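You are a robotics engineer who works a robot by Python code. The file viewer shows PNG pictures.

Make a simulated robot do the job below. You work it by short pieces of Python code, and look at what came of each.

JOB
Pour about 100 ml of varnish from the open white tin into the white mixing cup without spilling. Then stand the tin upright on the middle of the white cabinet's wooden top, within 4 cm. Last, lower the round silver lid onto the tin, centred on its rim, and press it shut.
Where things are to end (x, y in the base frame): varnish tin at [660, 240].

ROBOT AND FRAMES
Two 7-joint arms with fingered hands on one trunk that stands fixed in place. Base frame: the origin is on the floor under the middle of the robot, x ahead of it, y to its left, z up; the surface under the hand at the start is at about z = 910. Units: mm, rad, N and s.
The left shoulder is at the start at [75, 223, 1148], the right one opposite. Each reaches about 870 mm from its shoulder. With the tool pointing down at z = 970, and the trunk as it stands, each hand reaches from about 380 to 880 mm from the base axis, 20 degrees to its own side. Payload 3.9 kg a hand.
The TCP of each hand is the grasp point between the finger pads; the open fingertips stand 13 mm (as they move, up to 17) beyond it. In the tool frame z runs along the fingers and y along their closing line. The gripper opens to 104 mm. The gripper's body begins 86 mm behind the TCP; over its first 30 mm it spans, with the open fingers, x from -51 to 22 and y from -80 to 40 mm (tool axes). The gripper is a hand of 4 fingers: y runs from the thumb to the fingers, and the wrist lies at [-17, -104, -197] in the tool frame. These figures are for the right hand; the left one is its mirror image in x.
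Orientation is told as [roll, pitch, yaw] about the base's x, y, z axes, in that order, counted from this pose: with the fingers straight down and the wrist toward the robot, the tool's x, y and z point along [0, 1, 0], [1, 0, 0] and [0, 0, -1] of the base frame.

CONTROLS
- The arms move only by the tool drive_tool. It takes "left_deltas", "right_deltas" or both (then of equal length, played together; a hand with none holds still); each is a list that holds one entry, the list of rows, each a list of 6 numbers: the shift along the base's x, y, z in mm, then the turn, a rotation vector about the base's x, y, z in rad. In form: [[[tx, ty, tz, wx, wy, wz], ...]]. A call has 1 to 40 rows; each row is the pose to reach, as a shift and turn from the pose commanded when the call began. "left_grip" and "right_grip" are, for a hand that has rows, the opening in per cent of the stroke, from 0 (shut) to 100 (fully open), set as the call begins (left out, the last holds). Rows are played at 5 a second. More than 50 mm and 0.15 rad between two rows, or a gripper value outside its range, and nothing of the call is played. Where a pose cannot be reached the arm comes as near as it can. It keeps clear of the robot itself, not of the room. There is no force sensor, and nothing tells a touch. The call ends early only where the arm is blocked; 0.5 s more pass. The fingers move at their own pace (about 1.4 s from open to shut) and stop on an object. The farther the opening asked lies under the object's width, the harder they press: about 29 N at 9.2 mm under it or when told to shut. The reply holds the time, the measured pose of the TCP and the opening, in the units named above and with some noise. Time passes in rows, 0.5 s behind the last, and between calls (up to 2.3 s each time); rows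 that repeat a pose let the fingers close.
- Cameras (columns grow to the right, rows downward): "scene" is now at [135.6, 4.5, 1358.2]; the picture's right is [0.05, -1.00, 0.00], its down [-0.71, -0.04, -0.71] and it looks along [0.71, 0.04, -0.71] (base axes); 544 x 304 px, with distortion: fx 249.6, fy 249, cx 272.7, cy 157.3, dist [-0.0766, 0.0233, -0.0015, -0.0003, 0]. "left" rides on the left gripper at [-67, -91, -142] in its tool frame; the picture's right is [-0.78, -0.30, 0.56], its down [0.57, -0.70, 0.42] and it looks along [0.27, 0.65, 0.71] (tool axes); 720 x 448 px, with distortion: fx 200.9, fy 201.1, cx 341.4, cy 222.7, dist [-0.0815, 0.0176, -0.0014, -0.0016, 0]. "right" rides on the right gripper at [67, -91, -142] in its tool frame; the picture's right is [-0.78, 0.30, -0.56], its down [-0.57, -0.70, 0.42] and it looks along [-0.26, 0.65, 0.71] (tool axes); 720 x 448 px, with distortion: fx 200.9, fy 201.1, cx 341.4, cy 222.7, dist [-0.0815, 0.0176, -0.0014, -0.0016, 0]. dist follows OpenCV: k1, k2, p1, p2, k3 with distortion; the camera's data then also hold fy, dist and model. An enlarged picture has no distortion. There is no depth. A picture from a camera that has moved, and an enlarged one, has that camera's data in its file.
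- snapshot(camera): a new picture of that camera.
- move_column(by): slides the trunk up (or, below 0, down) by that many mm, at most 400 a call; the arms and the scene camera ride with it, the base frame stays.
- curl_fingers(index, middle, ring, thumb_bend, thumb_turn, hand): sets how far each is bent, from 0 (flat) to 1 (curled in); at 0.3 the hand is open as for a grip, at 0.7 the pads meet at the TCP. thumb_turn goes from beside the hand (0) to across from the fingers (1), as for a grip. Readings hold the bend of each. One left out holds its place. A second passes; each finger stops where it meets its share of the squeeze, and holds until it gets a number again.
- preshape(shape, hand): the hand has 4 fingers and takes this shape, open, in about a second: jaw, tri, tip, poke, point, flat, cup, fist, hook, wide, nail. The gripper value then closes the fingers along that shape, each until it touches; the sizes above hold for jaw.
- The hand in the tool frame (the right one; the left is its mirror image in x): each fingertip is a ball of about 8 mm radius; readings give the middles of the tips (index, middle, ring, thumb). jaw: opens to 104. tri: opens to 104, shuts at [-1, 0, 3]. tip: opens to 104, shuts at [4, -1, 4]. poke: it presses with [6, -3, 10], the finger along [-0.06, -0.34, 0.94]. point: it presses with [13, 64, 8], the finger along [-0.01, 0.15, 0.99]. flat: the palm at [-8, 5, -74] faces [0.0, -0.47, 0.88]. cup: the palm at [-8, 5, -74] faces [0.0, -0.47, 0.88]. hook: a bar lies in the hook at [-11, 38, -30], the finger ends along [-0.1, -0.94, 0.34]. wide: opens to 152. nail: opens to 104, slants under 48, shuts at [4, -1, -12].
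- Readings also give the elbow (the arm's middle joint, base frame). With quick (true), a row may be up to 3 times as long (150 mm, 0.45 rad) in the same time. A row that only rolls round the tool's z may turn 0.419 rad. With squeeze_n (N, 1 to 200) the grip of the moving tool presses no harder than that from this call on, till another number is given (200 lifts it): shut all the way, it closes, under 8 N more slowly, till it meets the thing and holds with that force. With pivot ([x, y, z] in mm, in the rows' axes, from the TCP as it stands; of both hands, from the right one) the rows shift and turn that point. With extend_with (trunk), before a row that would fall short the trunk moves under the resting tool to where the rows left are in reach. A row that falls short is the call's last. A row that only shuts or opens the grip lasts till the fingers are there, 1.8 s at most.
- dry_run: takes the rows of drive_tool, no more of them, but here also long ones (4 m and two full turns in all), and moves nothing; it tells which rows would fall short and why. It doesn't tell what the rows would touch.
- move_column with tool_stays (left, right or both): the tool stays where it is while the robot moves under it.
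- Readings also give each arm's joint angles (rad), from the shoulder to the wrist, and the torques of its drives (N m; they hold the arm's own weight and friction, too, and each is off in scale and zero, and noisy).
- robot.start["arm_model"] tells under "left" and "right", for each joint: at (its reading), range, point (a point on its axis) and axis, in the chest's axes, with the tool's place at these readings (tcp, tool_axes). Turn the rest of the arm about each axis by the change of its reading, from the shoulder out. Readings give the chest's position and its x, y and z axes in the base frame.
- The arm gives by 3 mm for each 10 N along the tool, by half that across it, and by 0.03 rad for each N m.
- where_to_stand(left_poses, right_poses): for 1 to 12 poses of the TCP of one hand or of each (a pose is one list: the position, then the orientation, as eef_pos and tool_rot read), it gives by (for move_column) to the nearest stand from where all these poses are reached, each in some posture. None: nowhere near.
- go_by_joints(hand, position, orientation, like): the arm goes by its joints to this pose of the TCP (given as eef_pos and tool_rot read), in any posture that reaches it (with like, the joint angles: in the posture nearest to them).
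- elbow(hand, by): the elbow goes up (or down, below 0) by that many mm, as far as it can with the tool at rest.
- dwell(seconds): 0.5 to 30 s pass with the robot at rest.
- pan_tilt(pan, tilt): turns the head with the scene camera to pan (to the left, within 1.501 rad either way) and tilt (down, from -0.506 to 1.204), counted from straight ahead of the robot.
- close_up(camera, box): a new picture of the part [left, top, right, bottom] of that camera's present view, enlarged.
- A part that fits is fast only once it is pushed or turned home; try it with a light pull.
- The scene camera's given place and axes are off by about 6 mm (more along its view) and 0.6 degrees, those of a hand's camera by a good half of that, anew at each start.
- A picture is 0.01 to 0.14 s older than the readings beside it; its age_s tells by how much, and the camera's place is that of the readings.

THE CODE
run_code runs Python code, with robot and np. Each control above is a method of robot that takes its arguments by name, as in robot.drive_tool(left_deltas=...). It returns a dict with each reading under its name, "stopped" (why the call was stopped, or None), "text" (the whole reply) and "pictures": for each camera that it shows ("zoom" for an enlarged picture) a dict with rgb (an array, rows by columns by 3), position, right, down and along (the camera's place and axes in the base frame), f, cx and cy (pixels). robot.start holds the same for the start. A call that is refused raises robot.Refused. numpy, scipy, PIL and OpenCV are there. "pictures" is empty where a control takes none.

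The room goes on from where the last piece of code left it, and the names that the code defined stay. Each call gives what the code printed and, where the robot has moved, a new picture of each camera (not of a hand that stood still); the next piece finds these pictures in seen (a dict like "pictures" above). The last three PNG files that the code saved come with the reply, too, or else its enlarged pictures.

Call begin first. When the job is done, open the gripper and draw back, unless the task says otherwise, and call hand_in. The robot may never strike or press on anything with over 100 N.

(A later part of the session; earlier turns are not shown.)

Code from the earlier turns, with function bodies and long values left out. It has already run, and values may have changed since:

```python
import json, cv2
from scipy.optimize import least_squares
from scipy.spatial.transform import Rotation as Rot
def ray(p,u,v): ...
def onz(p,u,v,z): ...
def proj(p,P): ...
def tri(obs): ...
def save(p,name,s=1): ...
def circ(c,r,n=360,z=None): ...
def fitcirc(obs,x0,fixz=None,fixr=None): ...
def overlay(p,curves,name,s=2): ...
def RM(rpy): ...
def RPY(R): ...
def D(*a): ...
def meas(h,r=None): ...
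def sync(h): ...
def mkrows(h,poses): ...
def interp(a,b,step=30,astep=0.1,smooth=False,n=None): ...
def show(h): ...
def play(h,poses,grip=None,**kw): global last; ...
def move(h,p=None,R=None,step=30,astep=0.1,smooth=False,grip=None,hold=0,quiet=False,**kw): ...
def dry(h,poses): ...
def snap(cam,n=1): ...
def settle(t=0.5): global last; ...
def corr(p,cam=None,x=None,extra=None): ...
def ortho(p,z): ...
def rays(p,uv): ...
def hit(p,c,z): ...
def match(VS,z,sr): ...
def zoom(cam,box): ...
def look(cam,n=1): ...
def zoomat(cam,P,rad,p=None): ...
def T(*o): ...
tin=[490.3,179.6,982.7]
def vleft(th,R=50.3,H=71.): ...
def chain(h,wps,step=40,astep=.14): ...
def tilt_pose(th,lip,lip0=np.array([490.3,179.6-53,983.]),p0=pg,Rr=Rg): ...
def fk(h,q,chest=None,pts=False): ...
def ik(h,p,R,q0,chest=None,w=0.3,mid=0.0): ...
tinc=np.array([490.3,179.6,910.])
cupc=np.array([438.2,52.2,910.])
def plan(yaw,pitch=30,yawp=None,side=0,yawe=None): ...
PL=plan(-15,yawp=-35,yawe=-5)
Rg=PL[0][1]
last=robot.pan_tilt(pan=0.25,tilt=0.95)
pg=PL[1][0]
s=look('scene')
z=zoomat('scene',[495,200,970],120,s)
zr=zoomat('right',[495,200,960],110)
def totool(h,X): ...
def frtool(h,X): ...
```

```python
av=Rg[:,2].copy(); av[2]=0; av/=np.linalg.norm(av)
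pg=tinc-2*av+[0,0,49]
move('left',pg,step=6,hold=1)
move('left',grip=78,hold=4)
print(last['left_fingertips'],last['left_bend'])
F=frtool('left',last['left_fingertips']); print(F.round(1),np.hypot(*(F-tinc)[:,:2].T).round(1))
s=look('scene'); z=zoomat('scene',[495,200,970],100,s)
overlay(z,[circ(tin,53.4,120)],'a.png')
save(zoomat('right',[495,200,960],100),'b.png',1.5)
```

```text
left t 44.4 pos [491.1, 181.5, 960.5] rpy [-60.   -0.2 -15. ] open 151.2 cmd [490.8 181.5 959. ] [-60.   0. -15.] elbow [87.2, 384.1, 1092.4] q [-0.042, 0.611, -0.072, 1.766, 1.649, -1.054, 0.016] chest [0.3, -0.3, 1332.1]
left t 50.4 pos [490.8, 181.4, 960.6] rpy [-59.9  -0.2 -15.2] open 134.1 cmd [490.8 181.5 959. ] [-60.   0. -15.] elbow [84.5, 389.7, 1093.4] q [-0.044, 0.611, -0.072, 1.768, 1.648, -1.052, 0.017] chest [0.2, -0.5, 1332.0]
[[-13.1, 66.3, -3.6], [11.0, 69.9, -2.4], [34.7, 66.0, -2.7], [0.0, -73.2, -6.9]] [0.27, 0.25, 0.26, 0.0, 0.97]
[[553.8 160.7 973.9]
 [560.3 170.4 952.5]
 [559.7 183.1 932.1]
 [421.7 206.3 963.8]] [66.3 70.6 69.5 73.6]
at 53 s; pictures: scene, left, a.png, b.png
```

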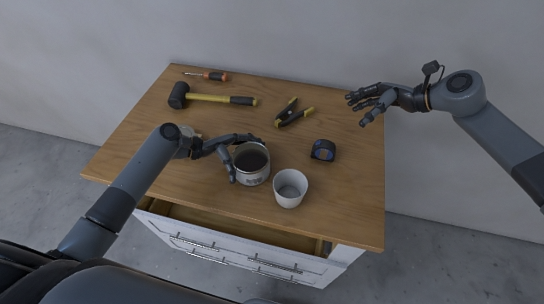

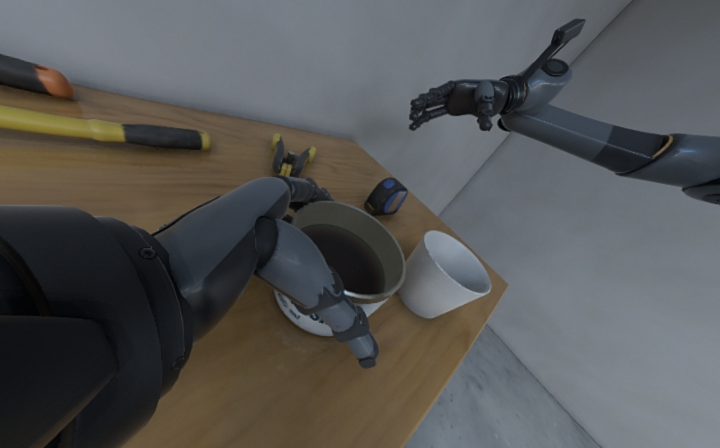

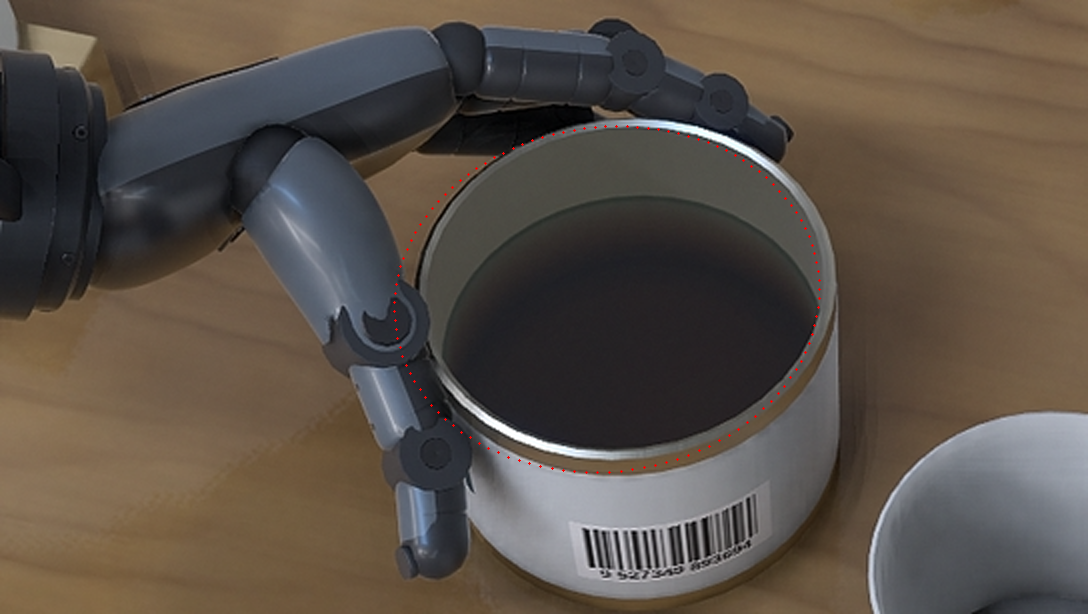

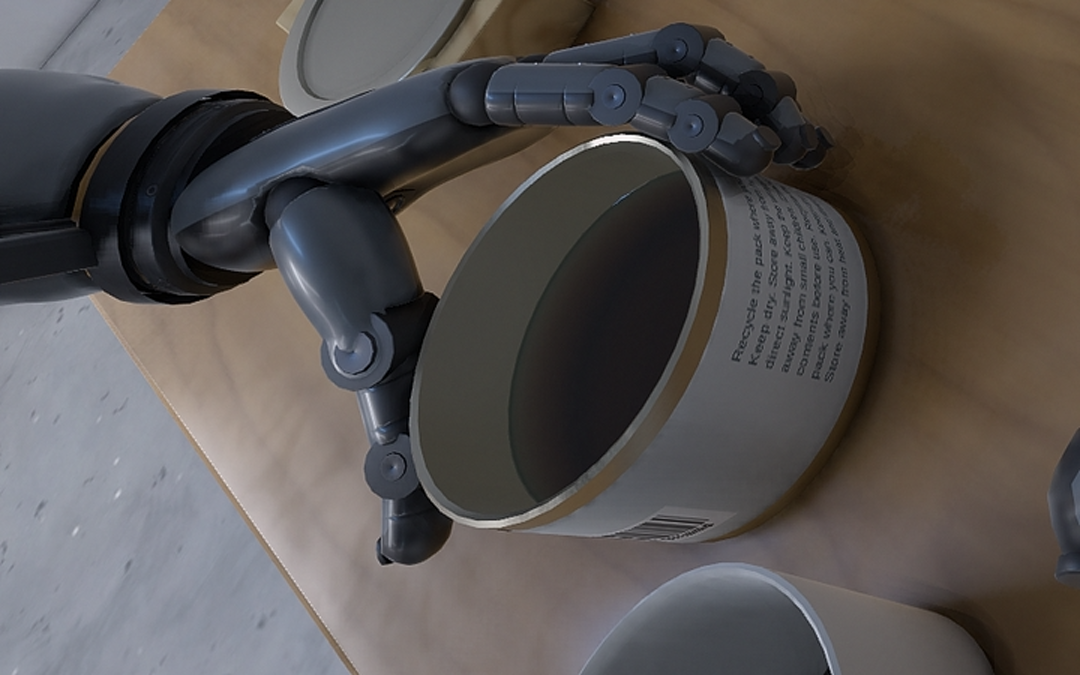

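```python
zr=zoomat('right',[495,200,960],100)
for nm,a,b in [('mcp',(388,320),(354,353)),('ip',(435,453),(393,467)),('idx pip',(634,63),(612,98)),('idx dip',(722,98),(694,126))]:
    X,e=T((z,*a,2),(zr,*b,1.5)); print(nm,X,e,totool('left',X).round(1))
a=[(419,295),(445,210),(520,146),(640,118),(750,148),(820,215),(835,275),(800,370),(710,437),(600,461),(500,435)]
b=[(411,410),(440,300),(520,195),(620,133),(690,160),(710,240),(670,370),(590,480),(490,528),(430,490)]
x,e=fitcirc([(z,a,2),(zr,b,1.5)],[495,175,983,53]); print(x,e,totool('left',[x[0],x[1],960]).round(1))
save(zoom('left',[250,170,430,380]),'a.png',1.5)
```

```text
mcp [458.3 223.9 998.8] [0. 0.] [-16.9 -42.4 -47.3]
ip [436.3 206.8 978.7] [0. 0.] [-10.7 -59.2 -18. ]
idx pip [550.7 190.  999.3] [0.1 0.1] [-21.3  55.7 -40.1]
idx dip [554.6 167.7 986.5] [0.3 0.3] [-20.5  65.2 -15.9]
[493.8 175.8 983.5  52.6] [-0.8  0.   0.2  0.4 -0.   0.6  0.4 -0.6 -0.8  0.8  1.2  0.6  0.9 -2.3
  0.2  0.7  0.5 -1.3 -0.3  0.2 -0.6] [-1.8  4.4  4.3]
at 56 s; pictures: a.png
```

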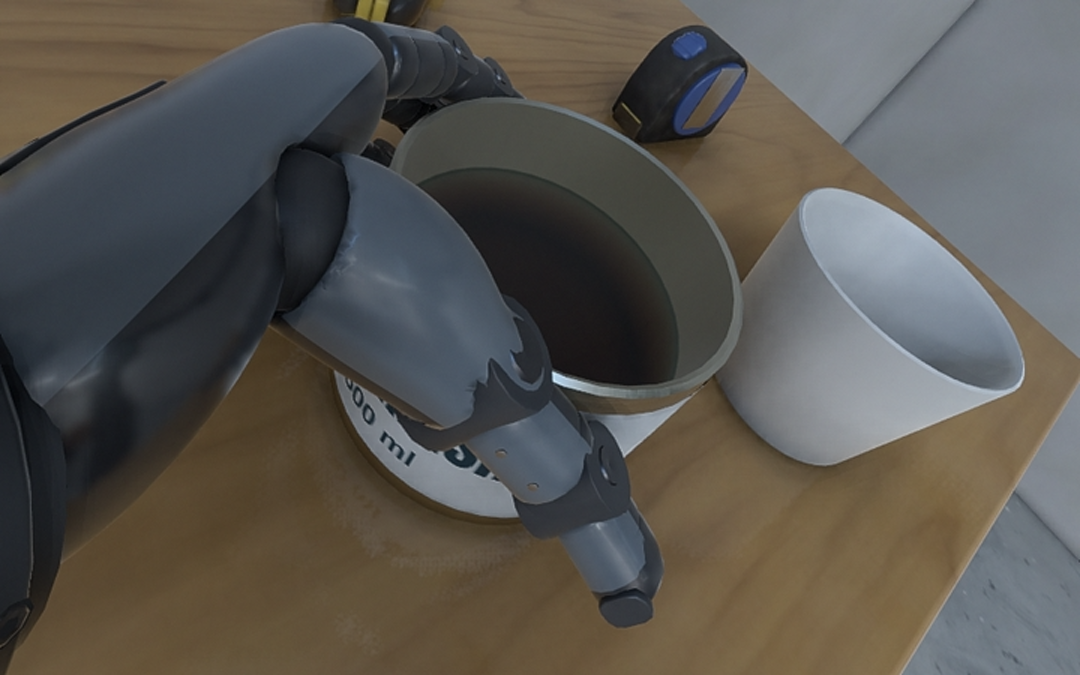

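```python
move('left',grip=0,hold=6,squeeze_n=25)
print(last['left_fingertips'],last['left_bend']); print(last['text'])
F=frtool('left',last['left_fingertips']); print(F.round(1))
s=look('scene'); z=zoomat('scene',[495,200,970],100,s); zr=zoomat('right',[495,200,960],100)
overlay(z,[circ([493.8,175.8,983.5],53,120)],'a.png')
overlay(zr,[circ([493.8,175.8,983.5],53,120)],'b.png',1.5)
```

```text
left t 64.5 pos [490.9, 181.3, 960.6] rpy [-59.9  -0.2 -15.2] open 134.1 cmd [490.8 181.5 959. ] [-60.   0. -15.] elbow [84.5, 389.7, 1093.4] q [-0.044, 0.611, -0.072, 1.768, 1.648, -1.052, 0.017] chest [0.2, -0.5, 1332.0]
[[-13.1, 66.3, -3.6], [11.0, 69.9, -2.4], [34.7, 66.0, -2.7], [0.0, -73.2, -6.9]] [0.27, 0.25, 0.26, 0.0, 0.97]
t: 64.5
left_eef_pos: [490.9, 181.3, 960.6]
left_tool_rot: [-1.046, -0.003, -0.265]
left_opening: 134.1
left_shape: wide
left_bend: [0.27, 0.25, 0.26, 0.0, 0.97]
left_fingertips: [[-13.1, 66.3, -3.6], [11.0, 69.9, -2.4], [34.7, 66.0, -2.7], [0.0, -73.2, -6.9]]
left_joint angles: [-0.044, 0.611, -0.072, 1.768, 1.648, -1.052, 0.017]
left_joint torques: [8.42, 5.47, 5.3, 7.6, 0.44, 0.39, -0.17]
left_elbow: [84.5, 389.7, 1093.4]
right_eef_pos: [619.9, -71.2, 1101.3]
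right_tool_rot: [0.96, 0.259, 0.26]
right_opening: 103.7
right_shape: jaw
right_bend: [0.3, 0.3, 0.3, 0.3, 0.98]
right_fingertips: [[12.3, 58.6, 2.7], [-10.5, 59.7, 3.8], [-34.8, 59.7, -0.3], [-0.2, -59.9, 0.4]]
right_joint angles: [0.819, 0.895, -0.852, 1.251, -1.108, 0.897, -2.883]
right_joint torques: [18.21, 4.84, 11.29, 3.81, 1.13, -0.33, -0.07]
right_elbow: [280.9, -404.8, 1229.9]
left joints allow a turn about the tool's z of: [1.571, -3.316]
trunk travel left (down, up): [-785.0, 155.0]
chest position: [0.2, -0.5, 1332.0]
chest axes: [[1.0, 0.0, 0.0], [0.0, 1.0, -0.0001], [0.0, 0.0001, 1.0]]
head pan, tilt: [0.25, 0.948]
[[553.9 160.6 973.9]
 [560.4 170.3 952.5]
 [559.8 183.  932.1]
 [421.8 206.2 963.8]]
at 67 s; pictures: scene, a.png, b.png
```

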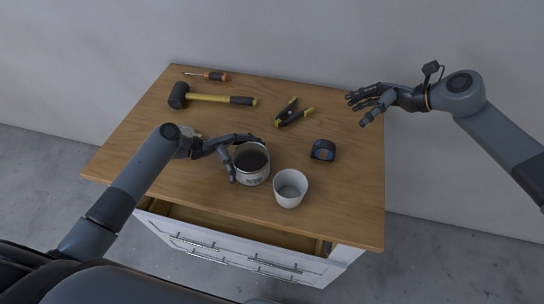

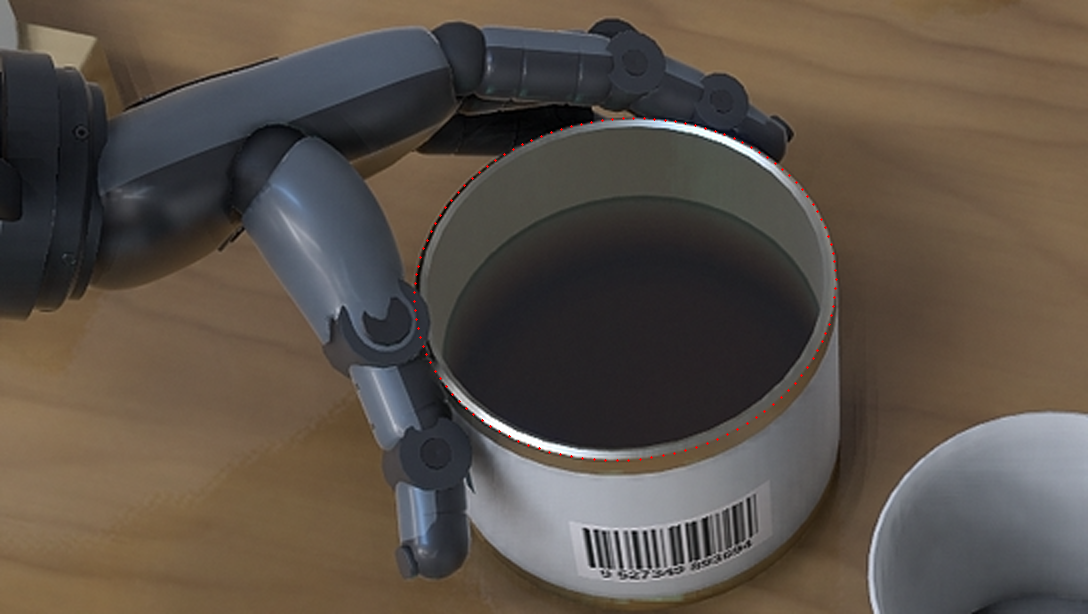

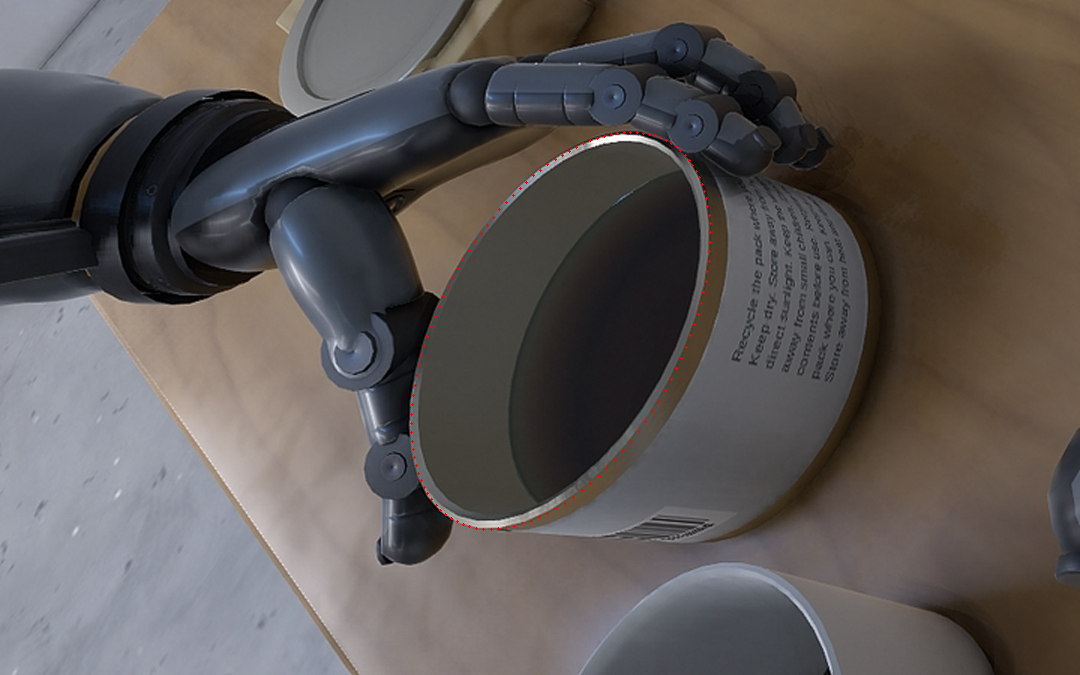

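```python
def tipsr(c):
    F=frtool('left',last['left_fingertips']); print('tips',last['left_fingertips'],'bend',last['left_bend'],'open',last['left_opening'],'r',np.hypot(*(F[:,:2]-np.array(c[:2])).T).round(1),'z',F[:,2].round())
last=robot.curl_fingers(middle=0.45,ring=0.45,hand='left'); tipsr([493.8,175.8]); print(last['stopped'])
settle(1); tipsr([493.8,175.8])
s=look('scene'); z=zoomat('scene',[495,200,970],100,s); zr=zoomat('right',[520,180,950],70)
overlay(z,[circ([493.8,175.8,983.5],53,120)],'a.png')
overlay(zr,[circ([493.8,175.8,983.5],53,120)],'b.png',1.5)
```

```text
tips [[-13.1, 66.3, -3.6], [10.1, 43.0, 1.7], [33.5, 37.1, 1.9], [-0.1, -75.2, -7.6]] bend [0.27, 0.43, 0.47, 0.0, 0.97] open 127.3 r [62.5 40.2 38.9 79.8] z [974. 951. 931. 964.]
None
tips [[-13.1, 66.3, -3.6], [10.1, 43.0, 1.7], [33.0, 36.6, 1.6], [0.0, -73.9, -6.8]] bend [0.27, 0.43, 0.47, 0.0, 0.97] open 126.6 r [62.3 40.1 38.5 78.6] z [974. 951. 931. 963.]
at 71 s; pictures: scene, left, a.png, b.png
```

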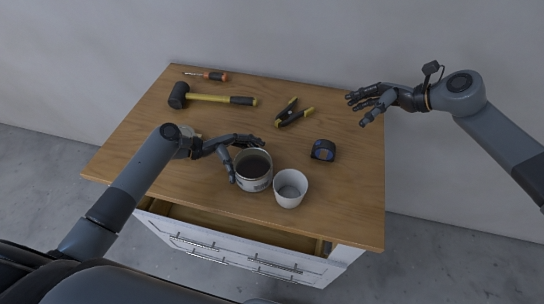

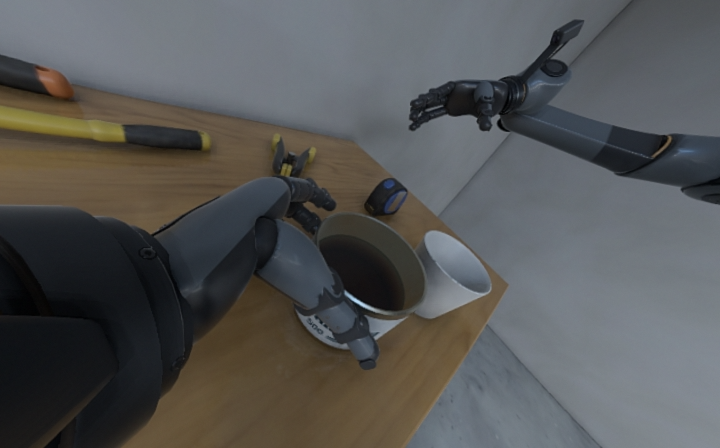

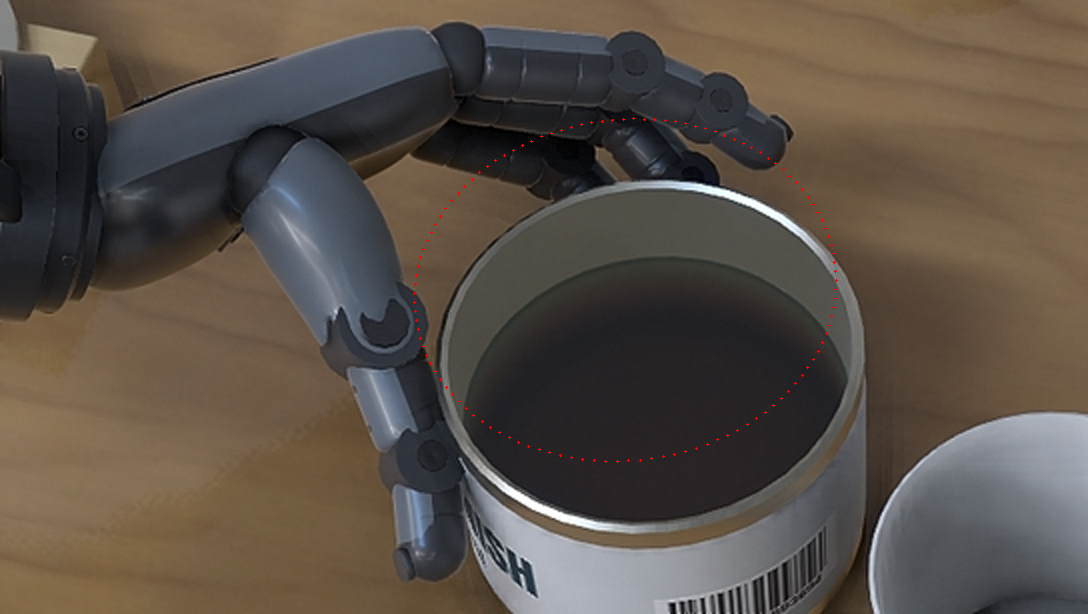

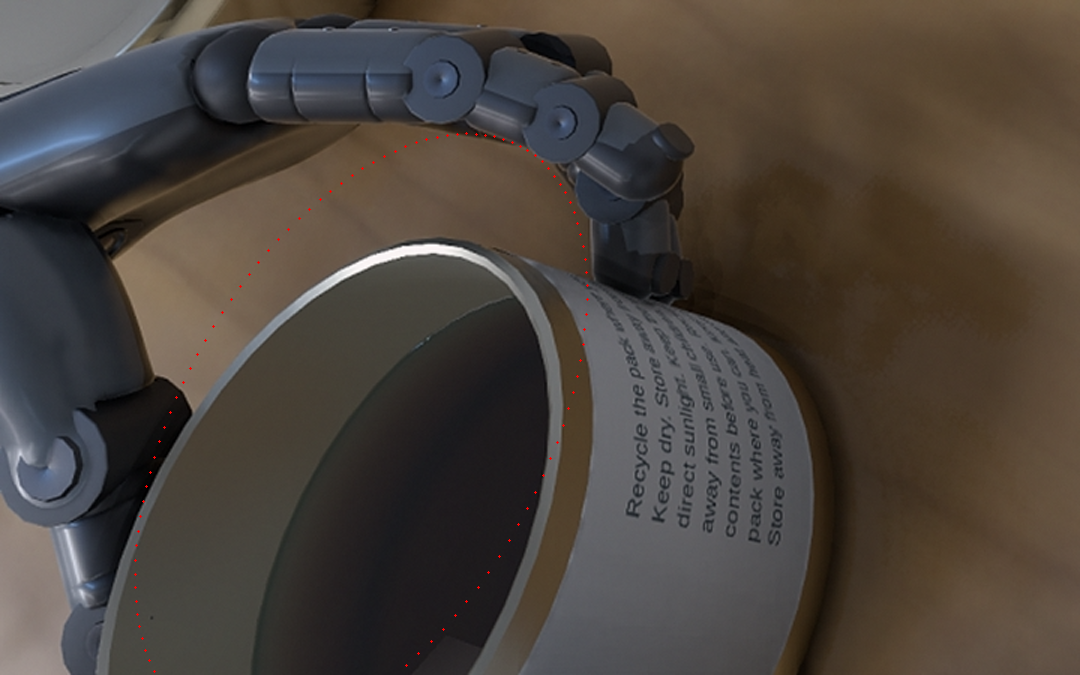

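```python
move('left',grip=100,hold=4)
print(last['left_fingertips'],last['left_bend'],last['left_shape'])
move('left',pg-Rg[:,2]*90+[0,0,30],step=15,hold=1)
last=robot.curl_fingers(index=0.25,middle=0.25,ring=0.25,thumb_bend=0.3,hand='left'); settle(0.5); print(last['left_fingertips'],last['left_bend'])
s=look('scene'); c=frtool('left',[0,0,-30]); z=zoomat('scene',c,85,s); zr=zoomat('right',c,85)
save(z,'a.png',2); save(zr,'b.png',1.5)
```

```text
left t 73.3 pos [490.9, 181.2, 958.4] rpy [-59.9  -0.1 -15. ] open 151.6 cmd [490.8 181.5 959. ] [-60.   0. -15.] elbow [86.9, 387.1, 1092.0] q [-0.042, 0.611, -0.072, 1.766, 1.648, -1.052, 0.016] chest [0.4, -0.6, 1332.0]
[[-15.0, 81.9, -14.3], [11.5, 84.5, -13.3], [36.9, 83.3, -17.3], [0.3, -84.2, -14.9]] [0.14, 0.16, 0.12, 0.0, 0.96] wide
left t 75.4 pos [510.5, 256.3, 1033.8] rpy [-59.9  -0.1 -15. ] open 151.6 cmd [ 511.   256.8 1034. ] [-60.   0. -15.] elbow [103.7, 421.1, 1119.7] q [0.017, 0.738, 0.101, 1.737, 1.784, -1.215, 0.073] chest [0.4, -0.5, 1332.0]
[[-13.5, 65.0, -0.5], [10.8, 68.2, 2.4], [34.6, 67.0, -1.2], [-3.1, -61.0, 0.9]] [0.25, 0.25, 0.25, 0.25, 0.96]
at 77 s; pictures: scene, left, a.png, b.png
```

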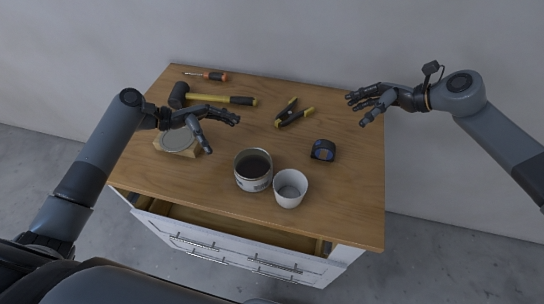

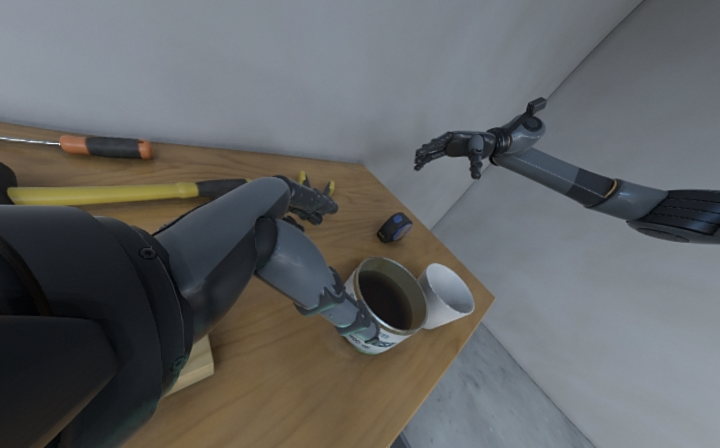

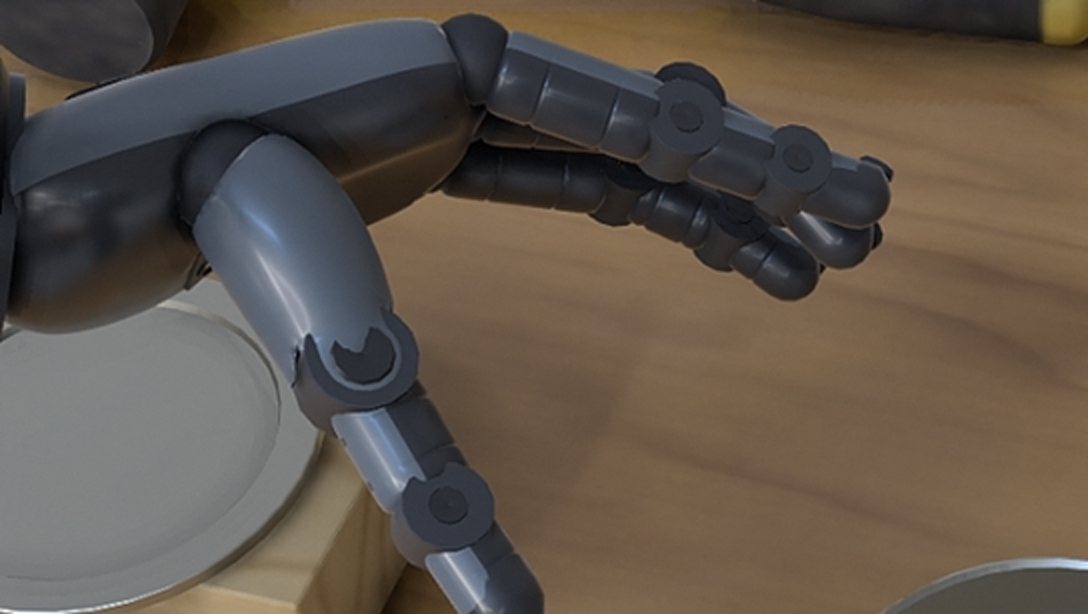

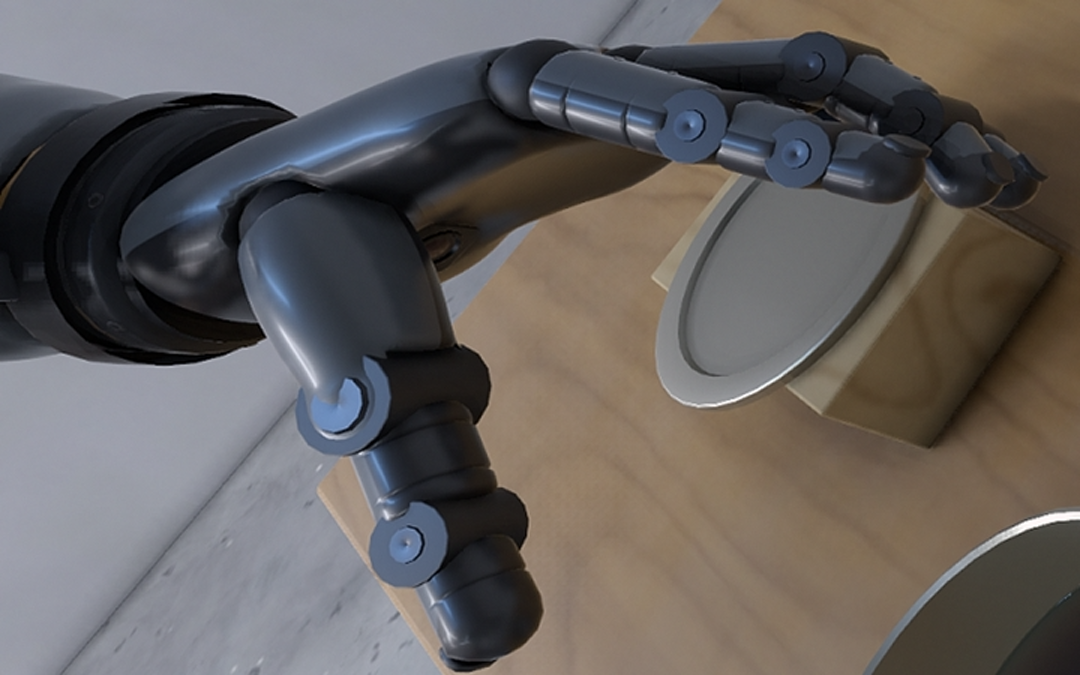

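```python
for nm,a,b in [('mcp',(362,355),(338,403)),('ip',(448,505),(406,545)),('idx pip',(686,117),(689,125)),('idx dip',(798,157),(796,153)),('cmc',(228,170),(285,225)),('idx mcp',(475,58),(535,82))]:
    X,e=T((z,*a,2),(zr,*b,1.5)); print(nm,e,totool('left',X).round(1))
ims=[]
for turn in (1,.7,.4,.1):
    for b in (0,.3,.45,.6):
        last=robot.curl_fingers(thumb_bend=b,thumb_turn=turn,hand='left'); settle(0.5)
        print(turn,b,last['left_fingertips'][3],last['left_bend'][3:])
        ims.append(cv2.resize(zoomat('scene',frtool('left',[-10,-20,-35]),100,s)['rgb'],(380,215),interpolation=cv2.INTER_AREA))
save(np.vstack([np.hstack(ims[i:i+4]) for i in range(0,16,4)]),'a.png')
save(ims[0],'b.png');save(ims[0],'c.png')
```

```text
mcp [0.3 0.3] [-17.3 -43.8 -49.5]
ip [0. 0.] [-13.2 -55.8 -17.3]
idx pip [0.1 0.1] [-20.9  46.3 -35.2]
idx dip [0. 0.] [-20.6  57.1 -11.9]
cmc [0.1 0.1] [-13.4 -29.  -94. ]
idx mcp [0. 0.] [-13.7  27.8 -75.8]
1 0 [-3.1, -77.7, -6.4] [0.0, 0.95]
1 0.3 [0.5, -60.5, 0.9] [0.24, 0.98]
1 0.45 [0.4, -40.7, 2.9] [0.44, 0.99]
1 0.6 [-0.1, -21.6, 3.5] [0.6, 1.0]
0.7 0 [-45.4, -78.5, -15.5] [0.0, 0.67]
0.7 0.3 [-45.1, -61.4, -5.9] [0.36, 0.68]
0.7 0.45 [-42.8, -42.4, -3.8] [0.4, 0.69]
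0.7 0.6 [-40.2, -23.6, -2.3] [0.6, 0.71]
0.4 0 [-82.2, -67.6, -40.3] [0.03, 0.38]
0.4 0.3 [-83.1, -53.7, -31.1] [0.24, 0.39]
0.4 0.45 [-78.8, -34.3, -26.0] [0.41, 0.4]
0.4 0.6 [-72.0, -14.7, -23.7] [0.39, 0.41]
0.1 0 [-103.8, -52.5, -76.2] [0.0, 0.1]
0.1 0.3 [-104.5, -36.0, -67.7] [0.36, 0.1]
0.1 0.45 [-100.5, -18.9, -59.3] [0.41, 0.1]
0.1 0.6 [-91.4, -0.9, -53.8] [0.4, 0.1]
at 102 s; pictures: scene, left, a.png, b.png, c.png
```

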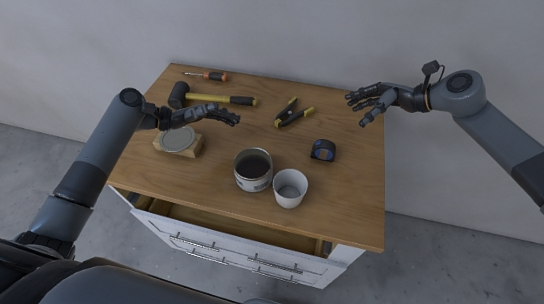

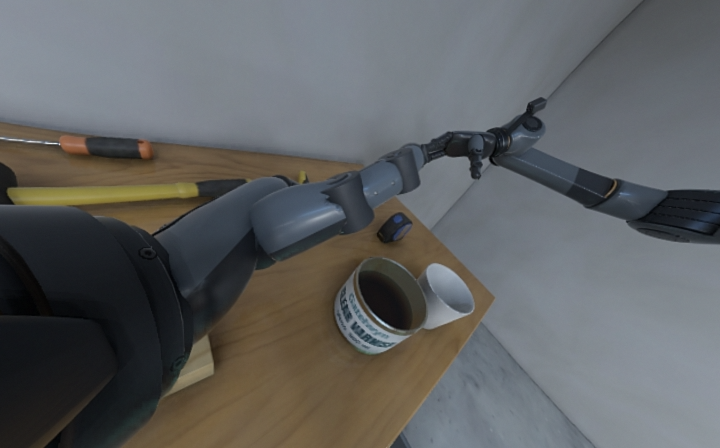

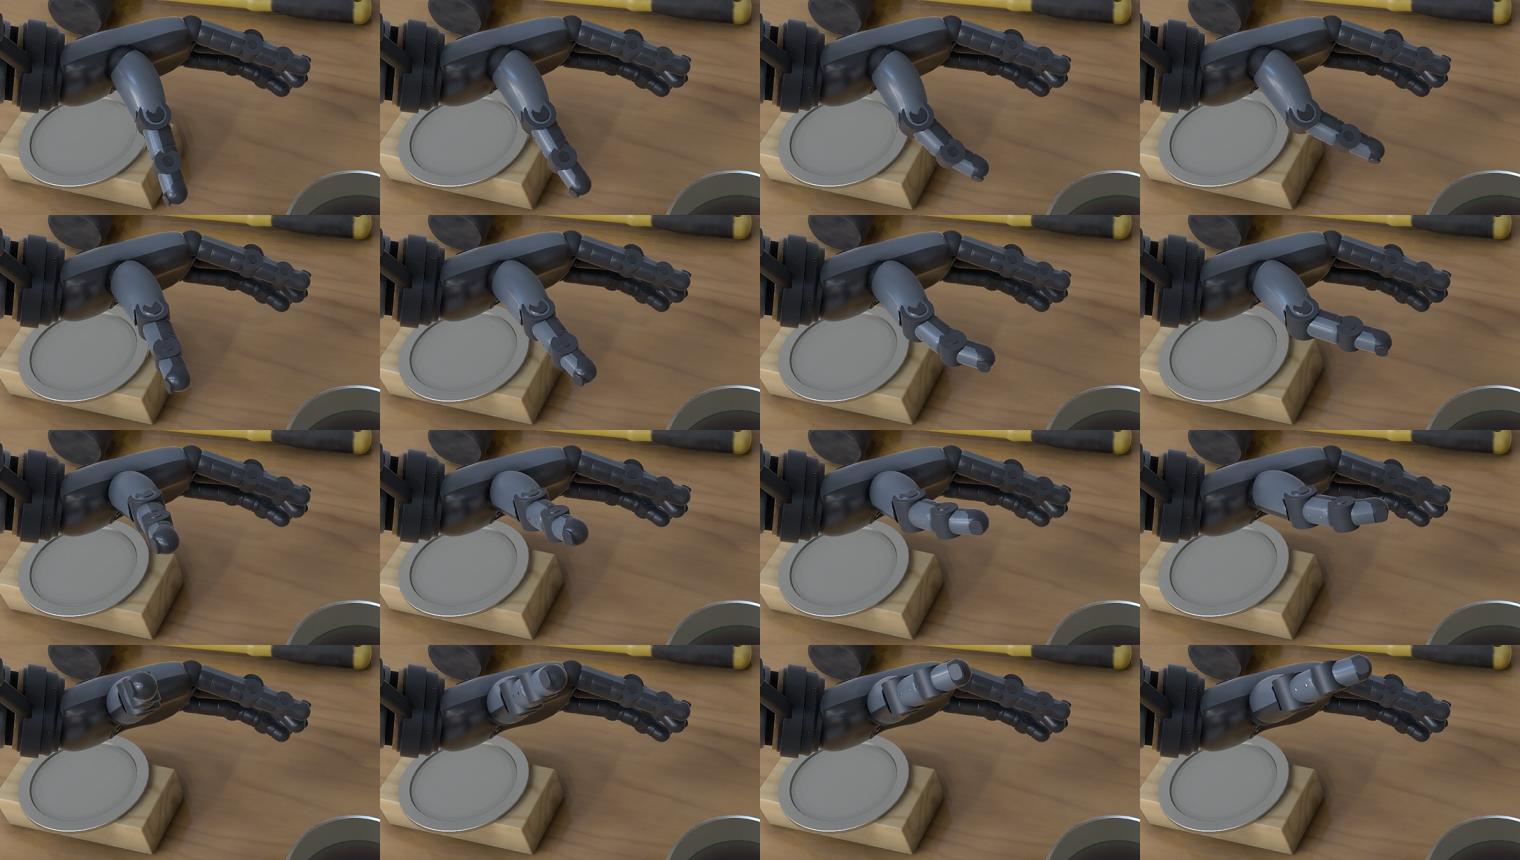

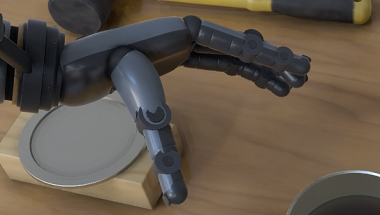

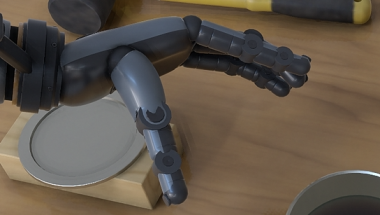

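```python
last=robot.curl_fingers(thumb_bend=0.1,thumb_turn=1,hand='left')
last=robot.preshape(shape='wide',hand='left')
def edgefit(ps,x0,free=(0,1),w=2.0,sign=None,n=180,ang=None,iters=2,verbose=True):
    # horizontal circle fit to strongest gradient along the radial direction, +-w mm
    x=np.array(x0,float)
    for it in range(iters):
        obs=[]
        for p in ps:
            g=cv2.GaussianBlur(p['rgb'].astype(np.float32),(0,0),0.8)
            t=np.linspace(0,2*np.pi,n,endpoint=False); dr=np.linspace(-w,w,41)
            P=np.stack([x[0]+np.outer(np.cos(t),x[3]+dr),x[1]+np.outer(np.sin(t),x[3]+dr),np.full((n,41),x[2])],-1)
            uv=proj(p,P.reshape(-1,3)).reshape(n,41,2).astype(np.float32)
            pr=cv2.remap(g,uv[...,0],uv[...,1],cv2.INTER_LINEAR,borderMode=cv2.BORDER_REPLICATE)
            d=np.linalg.norm(np.gradient(pr,axis=1),axis=2); k=d[:,2:-2].argmax(1)+2
            H,W=g.shape[:2]; U=uv[np.arange(n),k]
            ok=(U[:,0]>2)&(U[:,0]<W-3)&(U[:,1]>2)&(U[:,1]<H-3)&(k>2)&(k<38)
            obs.append((p,rays(p,U[ok])))
        def res(y):
            xx=x.copy(); xx[list(free)]=y
            return np.concatenate([np.hypot(*(hit(p,c,xx[2])[:,:2]-xx[:2]).T)-xx[3] for p,c in obs])
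        o=least_squares(res,x[list(free)],loss='cauchy',f_scale=0.3); x[list(free)]=o.x
    if verbose: print('fit',x.round(2),'med',np.median(np.abs(o.fun)).round(2),len(o.fun))
    return x
s=look('scene'); z=zoomat('scene',[474,166,970],70,s); zr=zoomat('right',[474,166,965],70); zl=zoomat('left',[474,166,970],70)
x=edgefit([z,zr,zl],[474,166,983.3,50.3],w=5,iters=3); x=edgefit([z,zr,zl],x,w=1.5)
for p,n in((z,'a'),(zr,'b'),(zl,'c')): overlay(p,[circ(x,50.3,90),circ(x,53,90,z=910)],n+'.png',1.5)
Z=lambda a:Rot.from_euler('z',a,degrees=True).as_matrix()
def plantop(tc,yaw,dirn,yawp,yawe,c=4,d=12):
    Rg=RM(D(0,0,yaw)); pg=np.r_[tc[:2],983.3-d+2]-c*Rg[:,0]
    dv=np.cos(np.radians(dirn))*Rg[:,0]+np.sin(np.radians(dirn))*Rg[:,1]; lip0=np.r_[tc[:2],983.3]+53*dv
    def tp(th,z):
        Q=Z(yawp-yaw)@Rot.from_rotvec(np.cross([0,0,1],dv)*np.radians(th)).as_matrix()
        return (np.r_[cupc[:2],z]+Q@(pg-lip0),Q@Rg)
    Qe=Z(yawe-yaw)
    return [(pg+[0,0,60],Rg),(pg,Rg),(pg+[0,0,90],Rg),tp(15,1062),tp(30,1055),tp(42,1048),(np.array([660,240,pg[2]])-c*Qe@Rg[:,0],Qe@Rg)]
qs=np.array([0.5,1.0,0,1.8,1.5,-1.5,0.3])
for dirn in(0,180):
 for yaw in(0,-30,-60,-90):
  for ch in(1150,1250,1330,1430):
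    qq=qs; ms=[]; es=[]
    for p,R in plantop(x,yaw,dirn,yaw,max(yaw,-30)):
        qq,e,mg=ik('left',p,R,qq,[0,0,ch],w=0.2,mid=2); ms.append(round(mg,2)); es.append(e)
    print(dirn,yaw,ch,np.array(ms),round(max(es),1))
```

```text
fit [475.67 163.98 983.3   50.3 ] med 0.75 531
fit [475.67 164.01 983.3   50.3 ] med 0.48 495
0 0 1150 [0.   0.   0.   0.   0.   0.   0.67] 0.1
0 0 1250 [0.05 0.21 0.04 0.1  0.06 0.01 0.75] 0.0
0 0 1330 [0.23 0.33 0.2  0.24 0.14 0.1  0.9 ] 0.0
0 0 1430 [0.4  0.55 0.34 0.39 0.31 0.3  1.13] 0.0
0 -30 1150 [0.04 0.04 0.06 0.   0.01 0.04 0.77] 0.1
0 -30 1250 [0.07 0.14 0.05 0.   0.02 0.07 0.83] 0.0
0 -30 1330 [0.17 0.28 0.13 0.11 0.11 0.16 0.96] 0.0
0 -30 1430 [0.36 0.51 0.29 0.28 0.29 0.34 1.06] 0.0
0 -60 1150 [0.19 0.17 0.22 0.07 0.21 0.32 0.76] 0.0
0 -60 1250 [0.19 0.23 0.18 0.05 0.18 0.31 0.82] 0.0
0 -60 1330 [0.26 0.35 0.22 0.11 0.24 0.37 0.94] 0.0
0 -60 1430 [0.42 0.56 0.36 0.27 0.39 0.54 1.15] 0.0
0 -90 1150 [0.41 0.38 0.44 0.27 0.47 0.4  0.76] 0.0
0 -90 1250 [0.38 0.42 0.38 0.22 0.43 0.5  0.82] 0.0
0 -90 1330 [0.44 0.51 0.41 0.26 0.47 0.57 0.94] 0.0
0 -90 1430 [0.59 0.73 0.53 0.39 0.61 0.63 1.17] 0.0
180 0 1150 [0.   0.   0.   0.   0.05 0.13 0.64] 2.6
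180 0 1250 [0.05 0.21 0.04 0.03 0.05 0.08 0.77] 0.0
180 0 1330 [0.23 0.33 0.2  0.24 0.22 0.22 0.82] 0.0
180 0 1430 [0.4  0.55 0.34 0.44 0.4  0.33 0.82] 0.0
180 -30 1150 [0.04 0.04 0.06 0.   0.   0.   0.76] 1.7
180 -30 1250 [0.07 0.14 0.05 0.02 0.17 0.27 0.85] 0.0
180 -30 1330 [0.17 0.28 0.13 0.21 0.27 0.34 0.93] 0.0
180 -30 1430 [0.36 0.51 0.29 0.35 0.42 0.51 0.9 ] 0.0
180 -60 1150 [0.19 0.17 0.22 0.1  0.   0.05 0.78] 0.1
180 -60 1250 [0.19 0.23 0.18 0.1  0.09 0.09 0.85] 0.0
180 -60 1330 [0.26 0.35 0.22 0.18 0.17 0.17 0.94] 0.0
180 -60 1430 [0.42 0.56 0.36 0.34 0.33 0.35 0.93] 0.0
180 -90 1150 [0.41 0.38 0.44 0.27 0.1  0.   0.77] 0.1
180 -90 1250 [0.38 0.42 0.38 0.24 0.1  0.03 0.84] 0.0
180 -90 1330 [0.44 0.51 0.41 0.29 0.17 0.12 0.94] 0.0
180 -90 1430 [0.59 0.73 0.53 0.43 0.33 0.33 1.18] 0.0
at 104 s; pictures: scene, left, a.png, b.png, c.png
```

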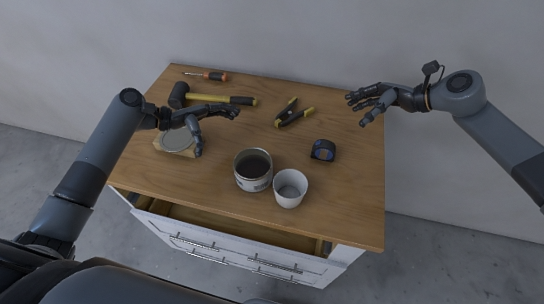

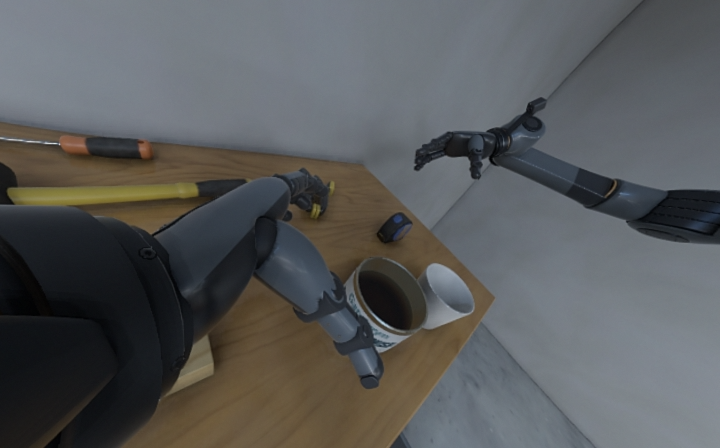

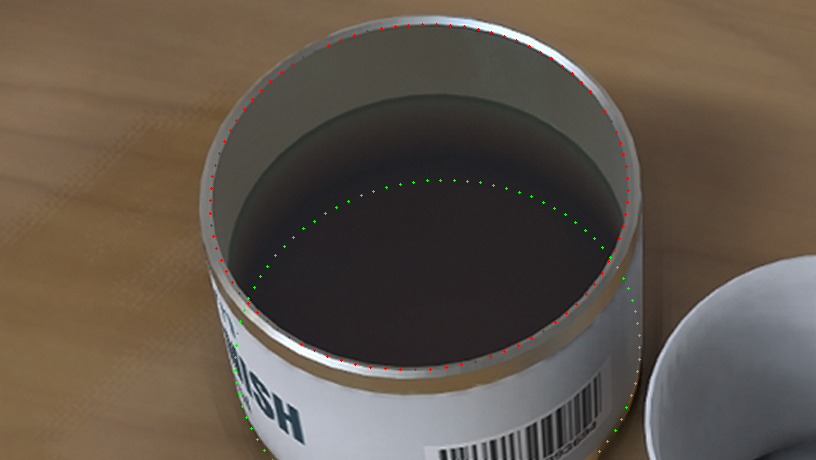

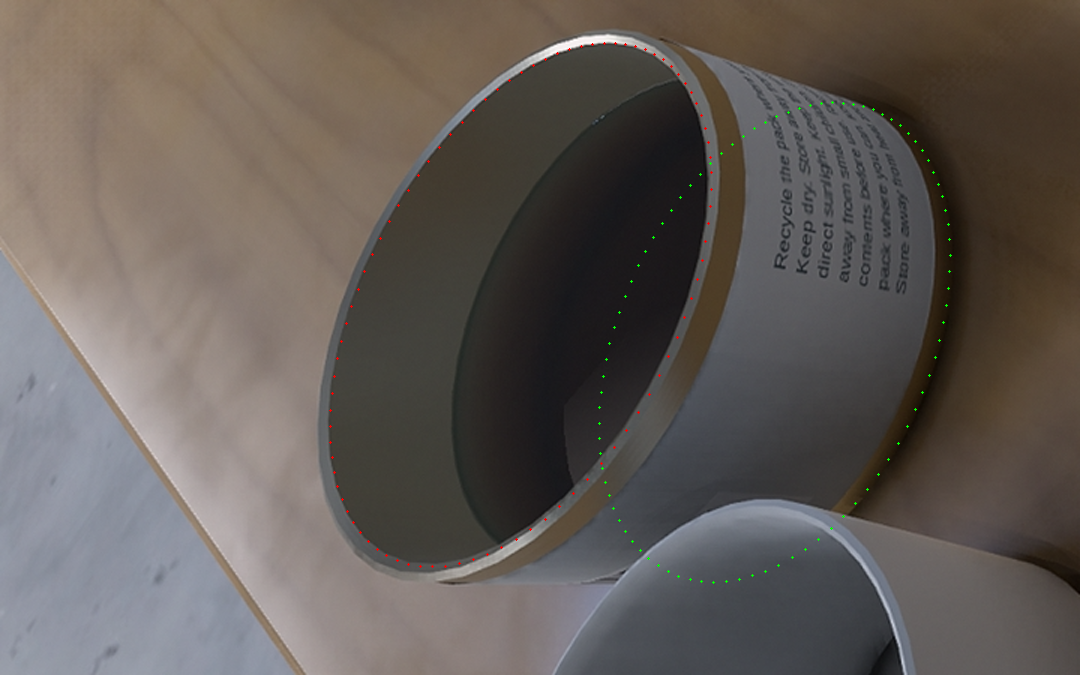

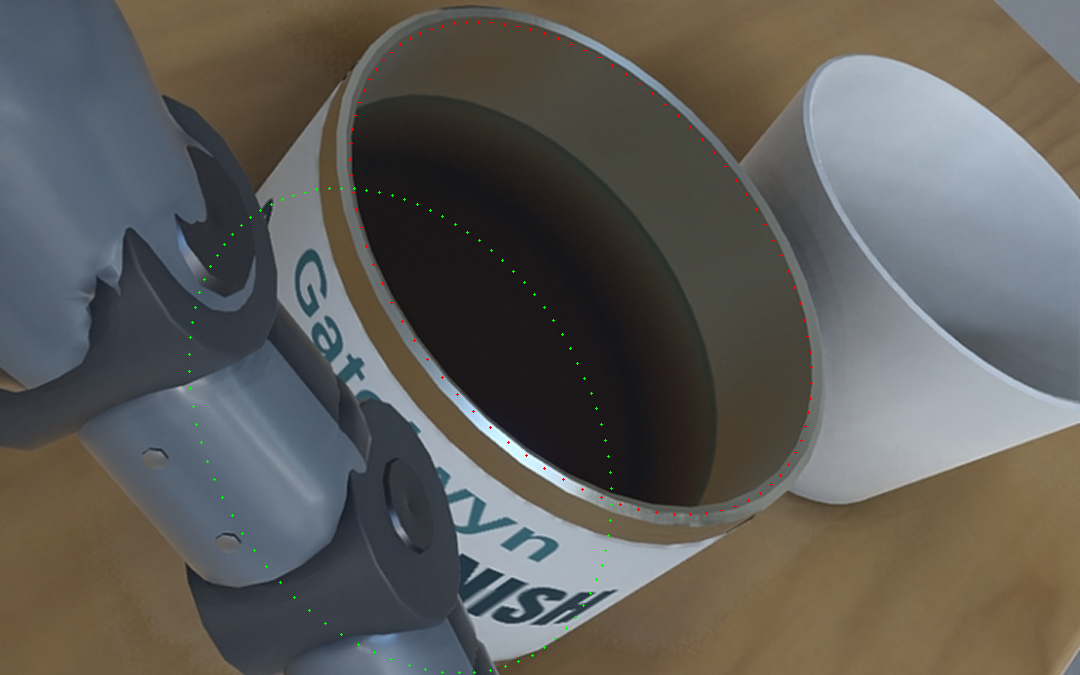

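```python
tin=np.array([475.7,164.0,983.3]); tinc=np.array([475.7,164.0,910.])
last=robot.move_column(by=60); sync('left'); sync('right')
PL=plantop(tin,-30,180,-30,-30)
Rg=PL[1][1]; pg=PL[1][0]
print(pg)
print(dry('left',chain('left',[(pg+[0,0,110],Rg)]+PL[:6])))
move('left',pg+[0,0,110],Rg,grip=100,squeeze_n=29)
print(dry('left',chain('left',PL)))
move('right',[620,-70,1100],RM(D(55,15,15)))
move('left',pg+[0,0,35],step=15,hold=1)
s=look('scene'); z=zoomat('scene',[476,164,1000],110,s); zr=zoomat('right',[476,164,1000],100)
save(z,'a.png',2); save(zr,'b.png',1.5)
```

```text
[473.7        160.53589838 973.3       ]
every row is in reach
left fingertips at the last pose, as now bent (base frame): [[520.0, 31.0, 1074.0], [532.0, 48.0, 1091.0], [540.0, 63.0, 1110.0], [382.0, 124.0, 1084.0]]
left t 108.2 pos [475.8, 161.3, 1083.0] rpy [ -0.1   0.1 -29.7] open 151.9 cmd [ 473.7  160.5 1083.3] [  0.   0. -30.] elbow [123.1, 441.4, 1209.1] q [0.101, 0.909, -0.482, 2.337, 0.618, -1.197, 0.415] chest [1.4, 0.1, 1392.0]
every row is in reach
left fingertips at the last pose, as now bent (base frame): [[721.0, 183.0, 988.0], [736.0, 205.0, 987.0], [748.0, 228.0, 989.0], [585.0, 279.0, 988.0]]
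right t 109.2 pos [621.6, -68.8, 1101.8] rpy [55.1 14.9 15. ] open 103.7 cmd [ 620.  -70. 1100.] [55. 15. 15.] elbow [279.8, -389.2, 1263.5] q [0.761, 0.815, -0.878, 1.154, -1.086, 0.853, -3.014] chest [1.6, 0.1, 1392.0]
left t 110.6 pos [474.0, 161.0, 1008.1] rpy [ -0.3   0.1 -29.7] open 151.9 cmd [ 473.7  160.5 1008.3] [  0.   0. -30.] elbow [108.0, 428.7, 1191.6] q [0.038, 0.845, -0.586, 2.187, 0.487, -1.031, 0.372] chest [1.6, 0.2, 1392.0]
at 111 s; pictures: scene, left, a.png, b.png
```

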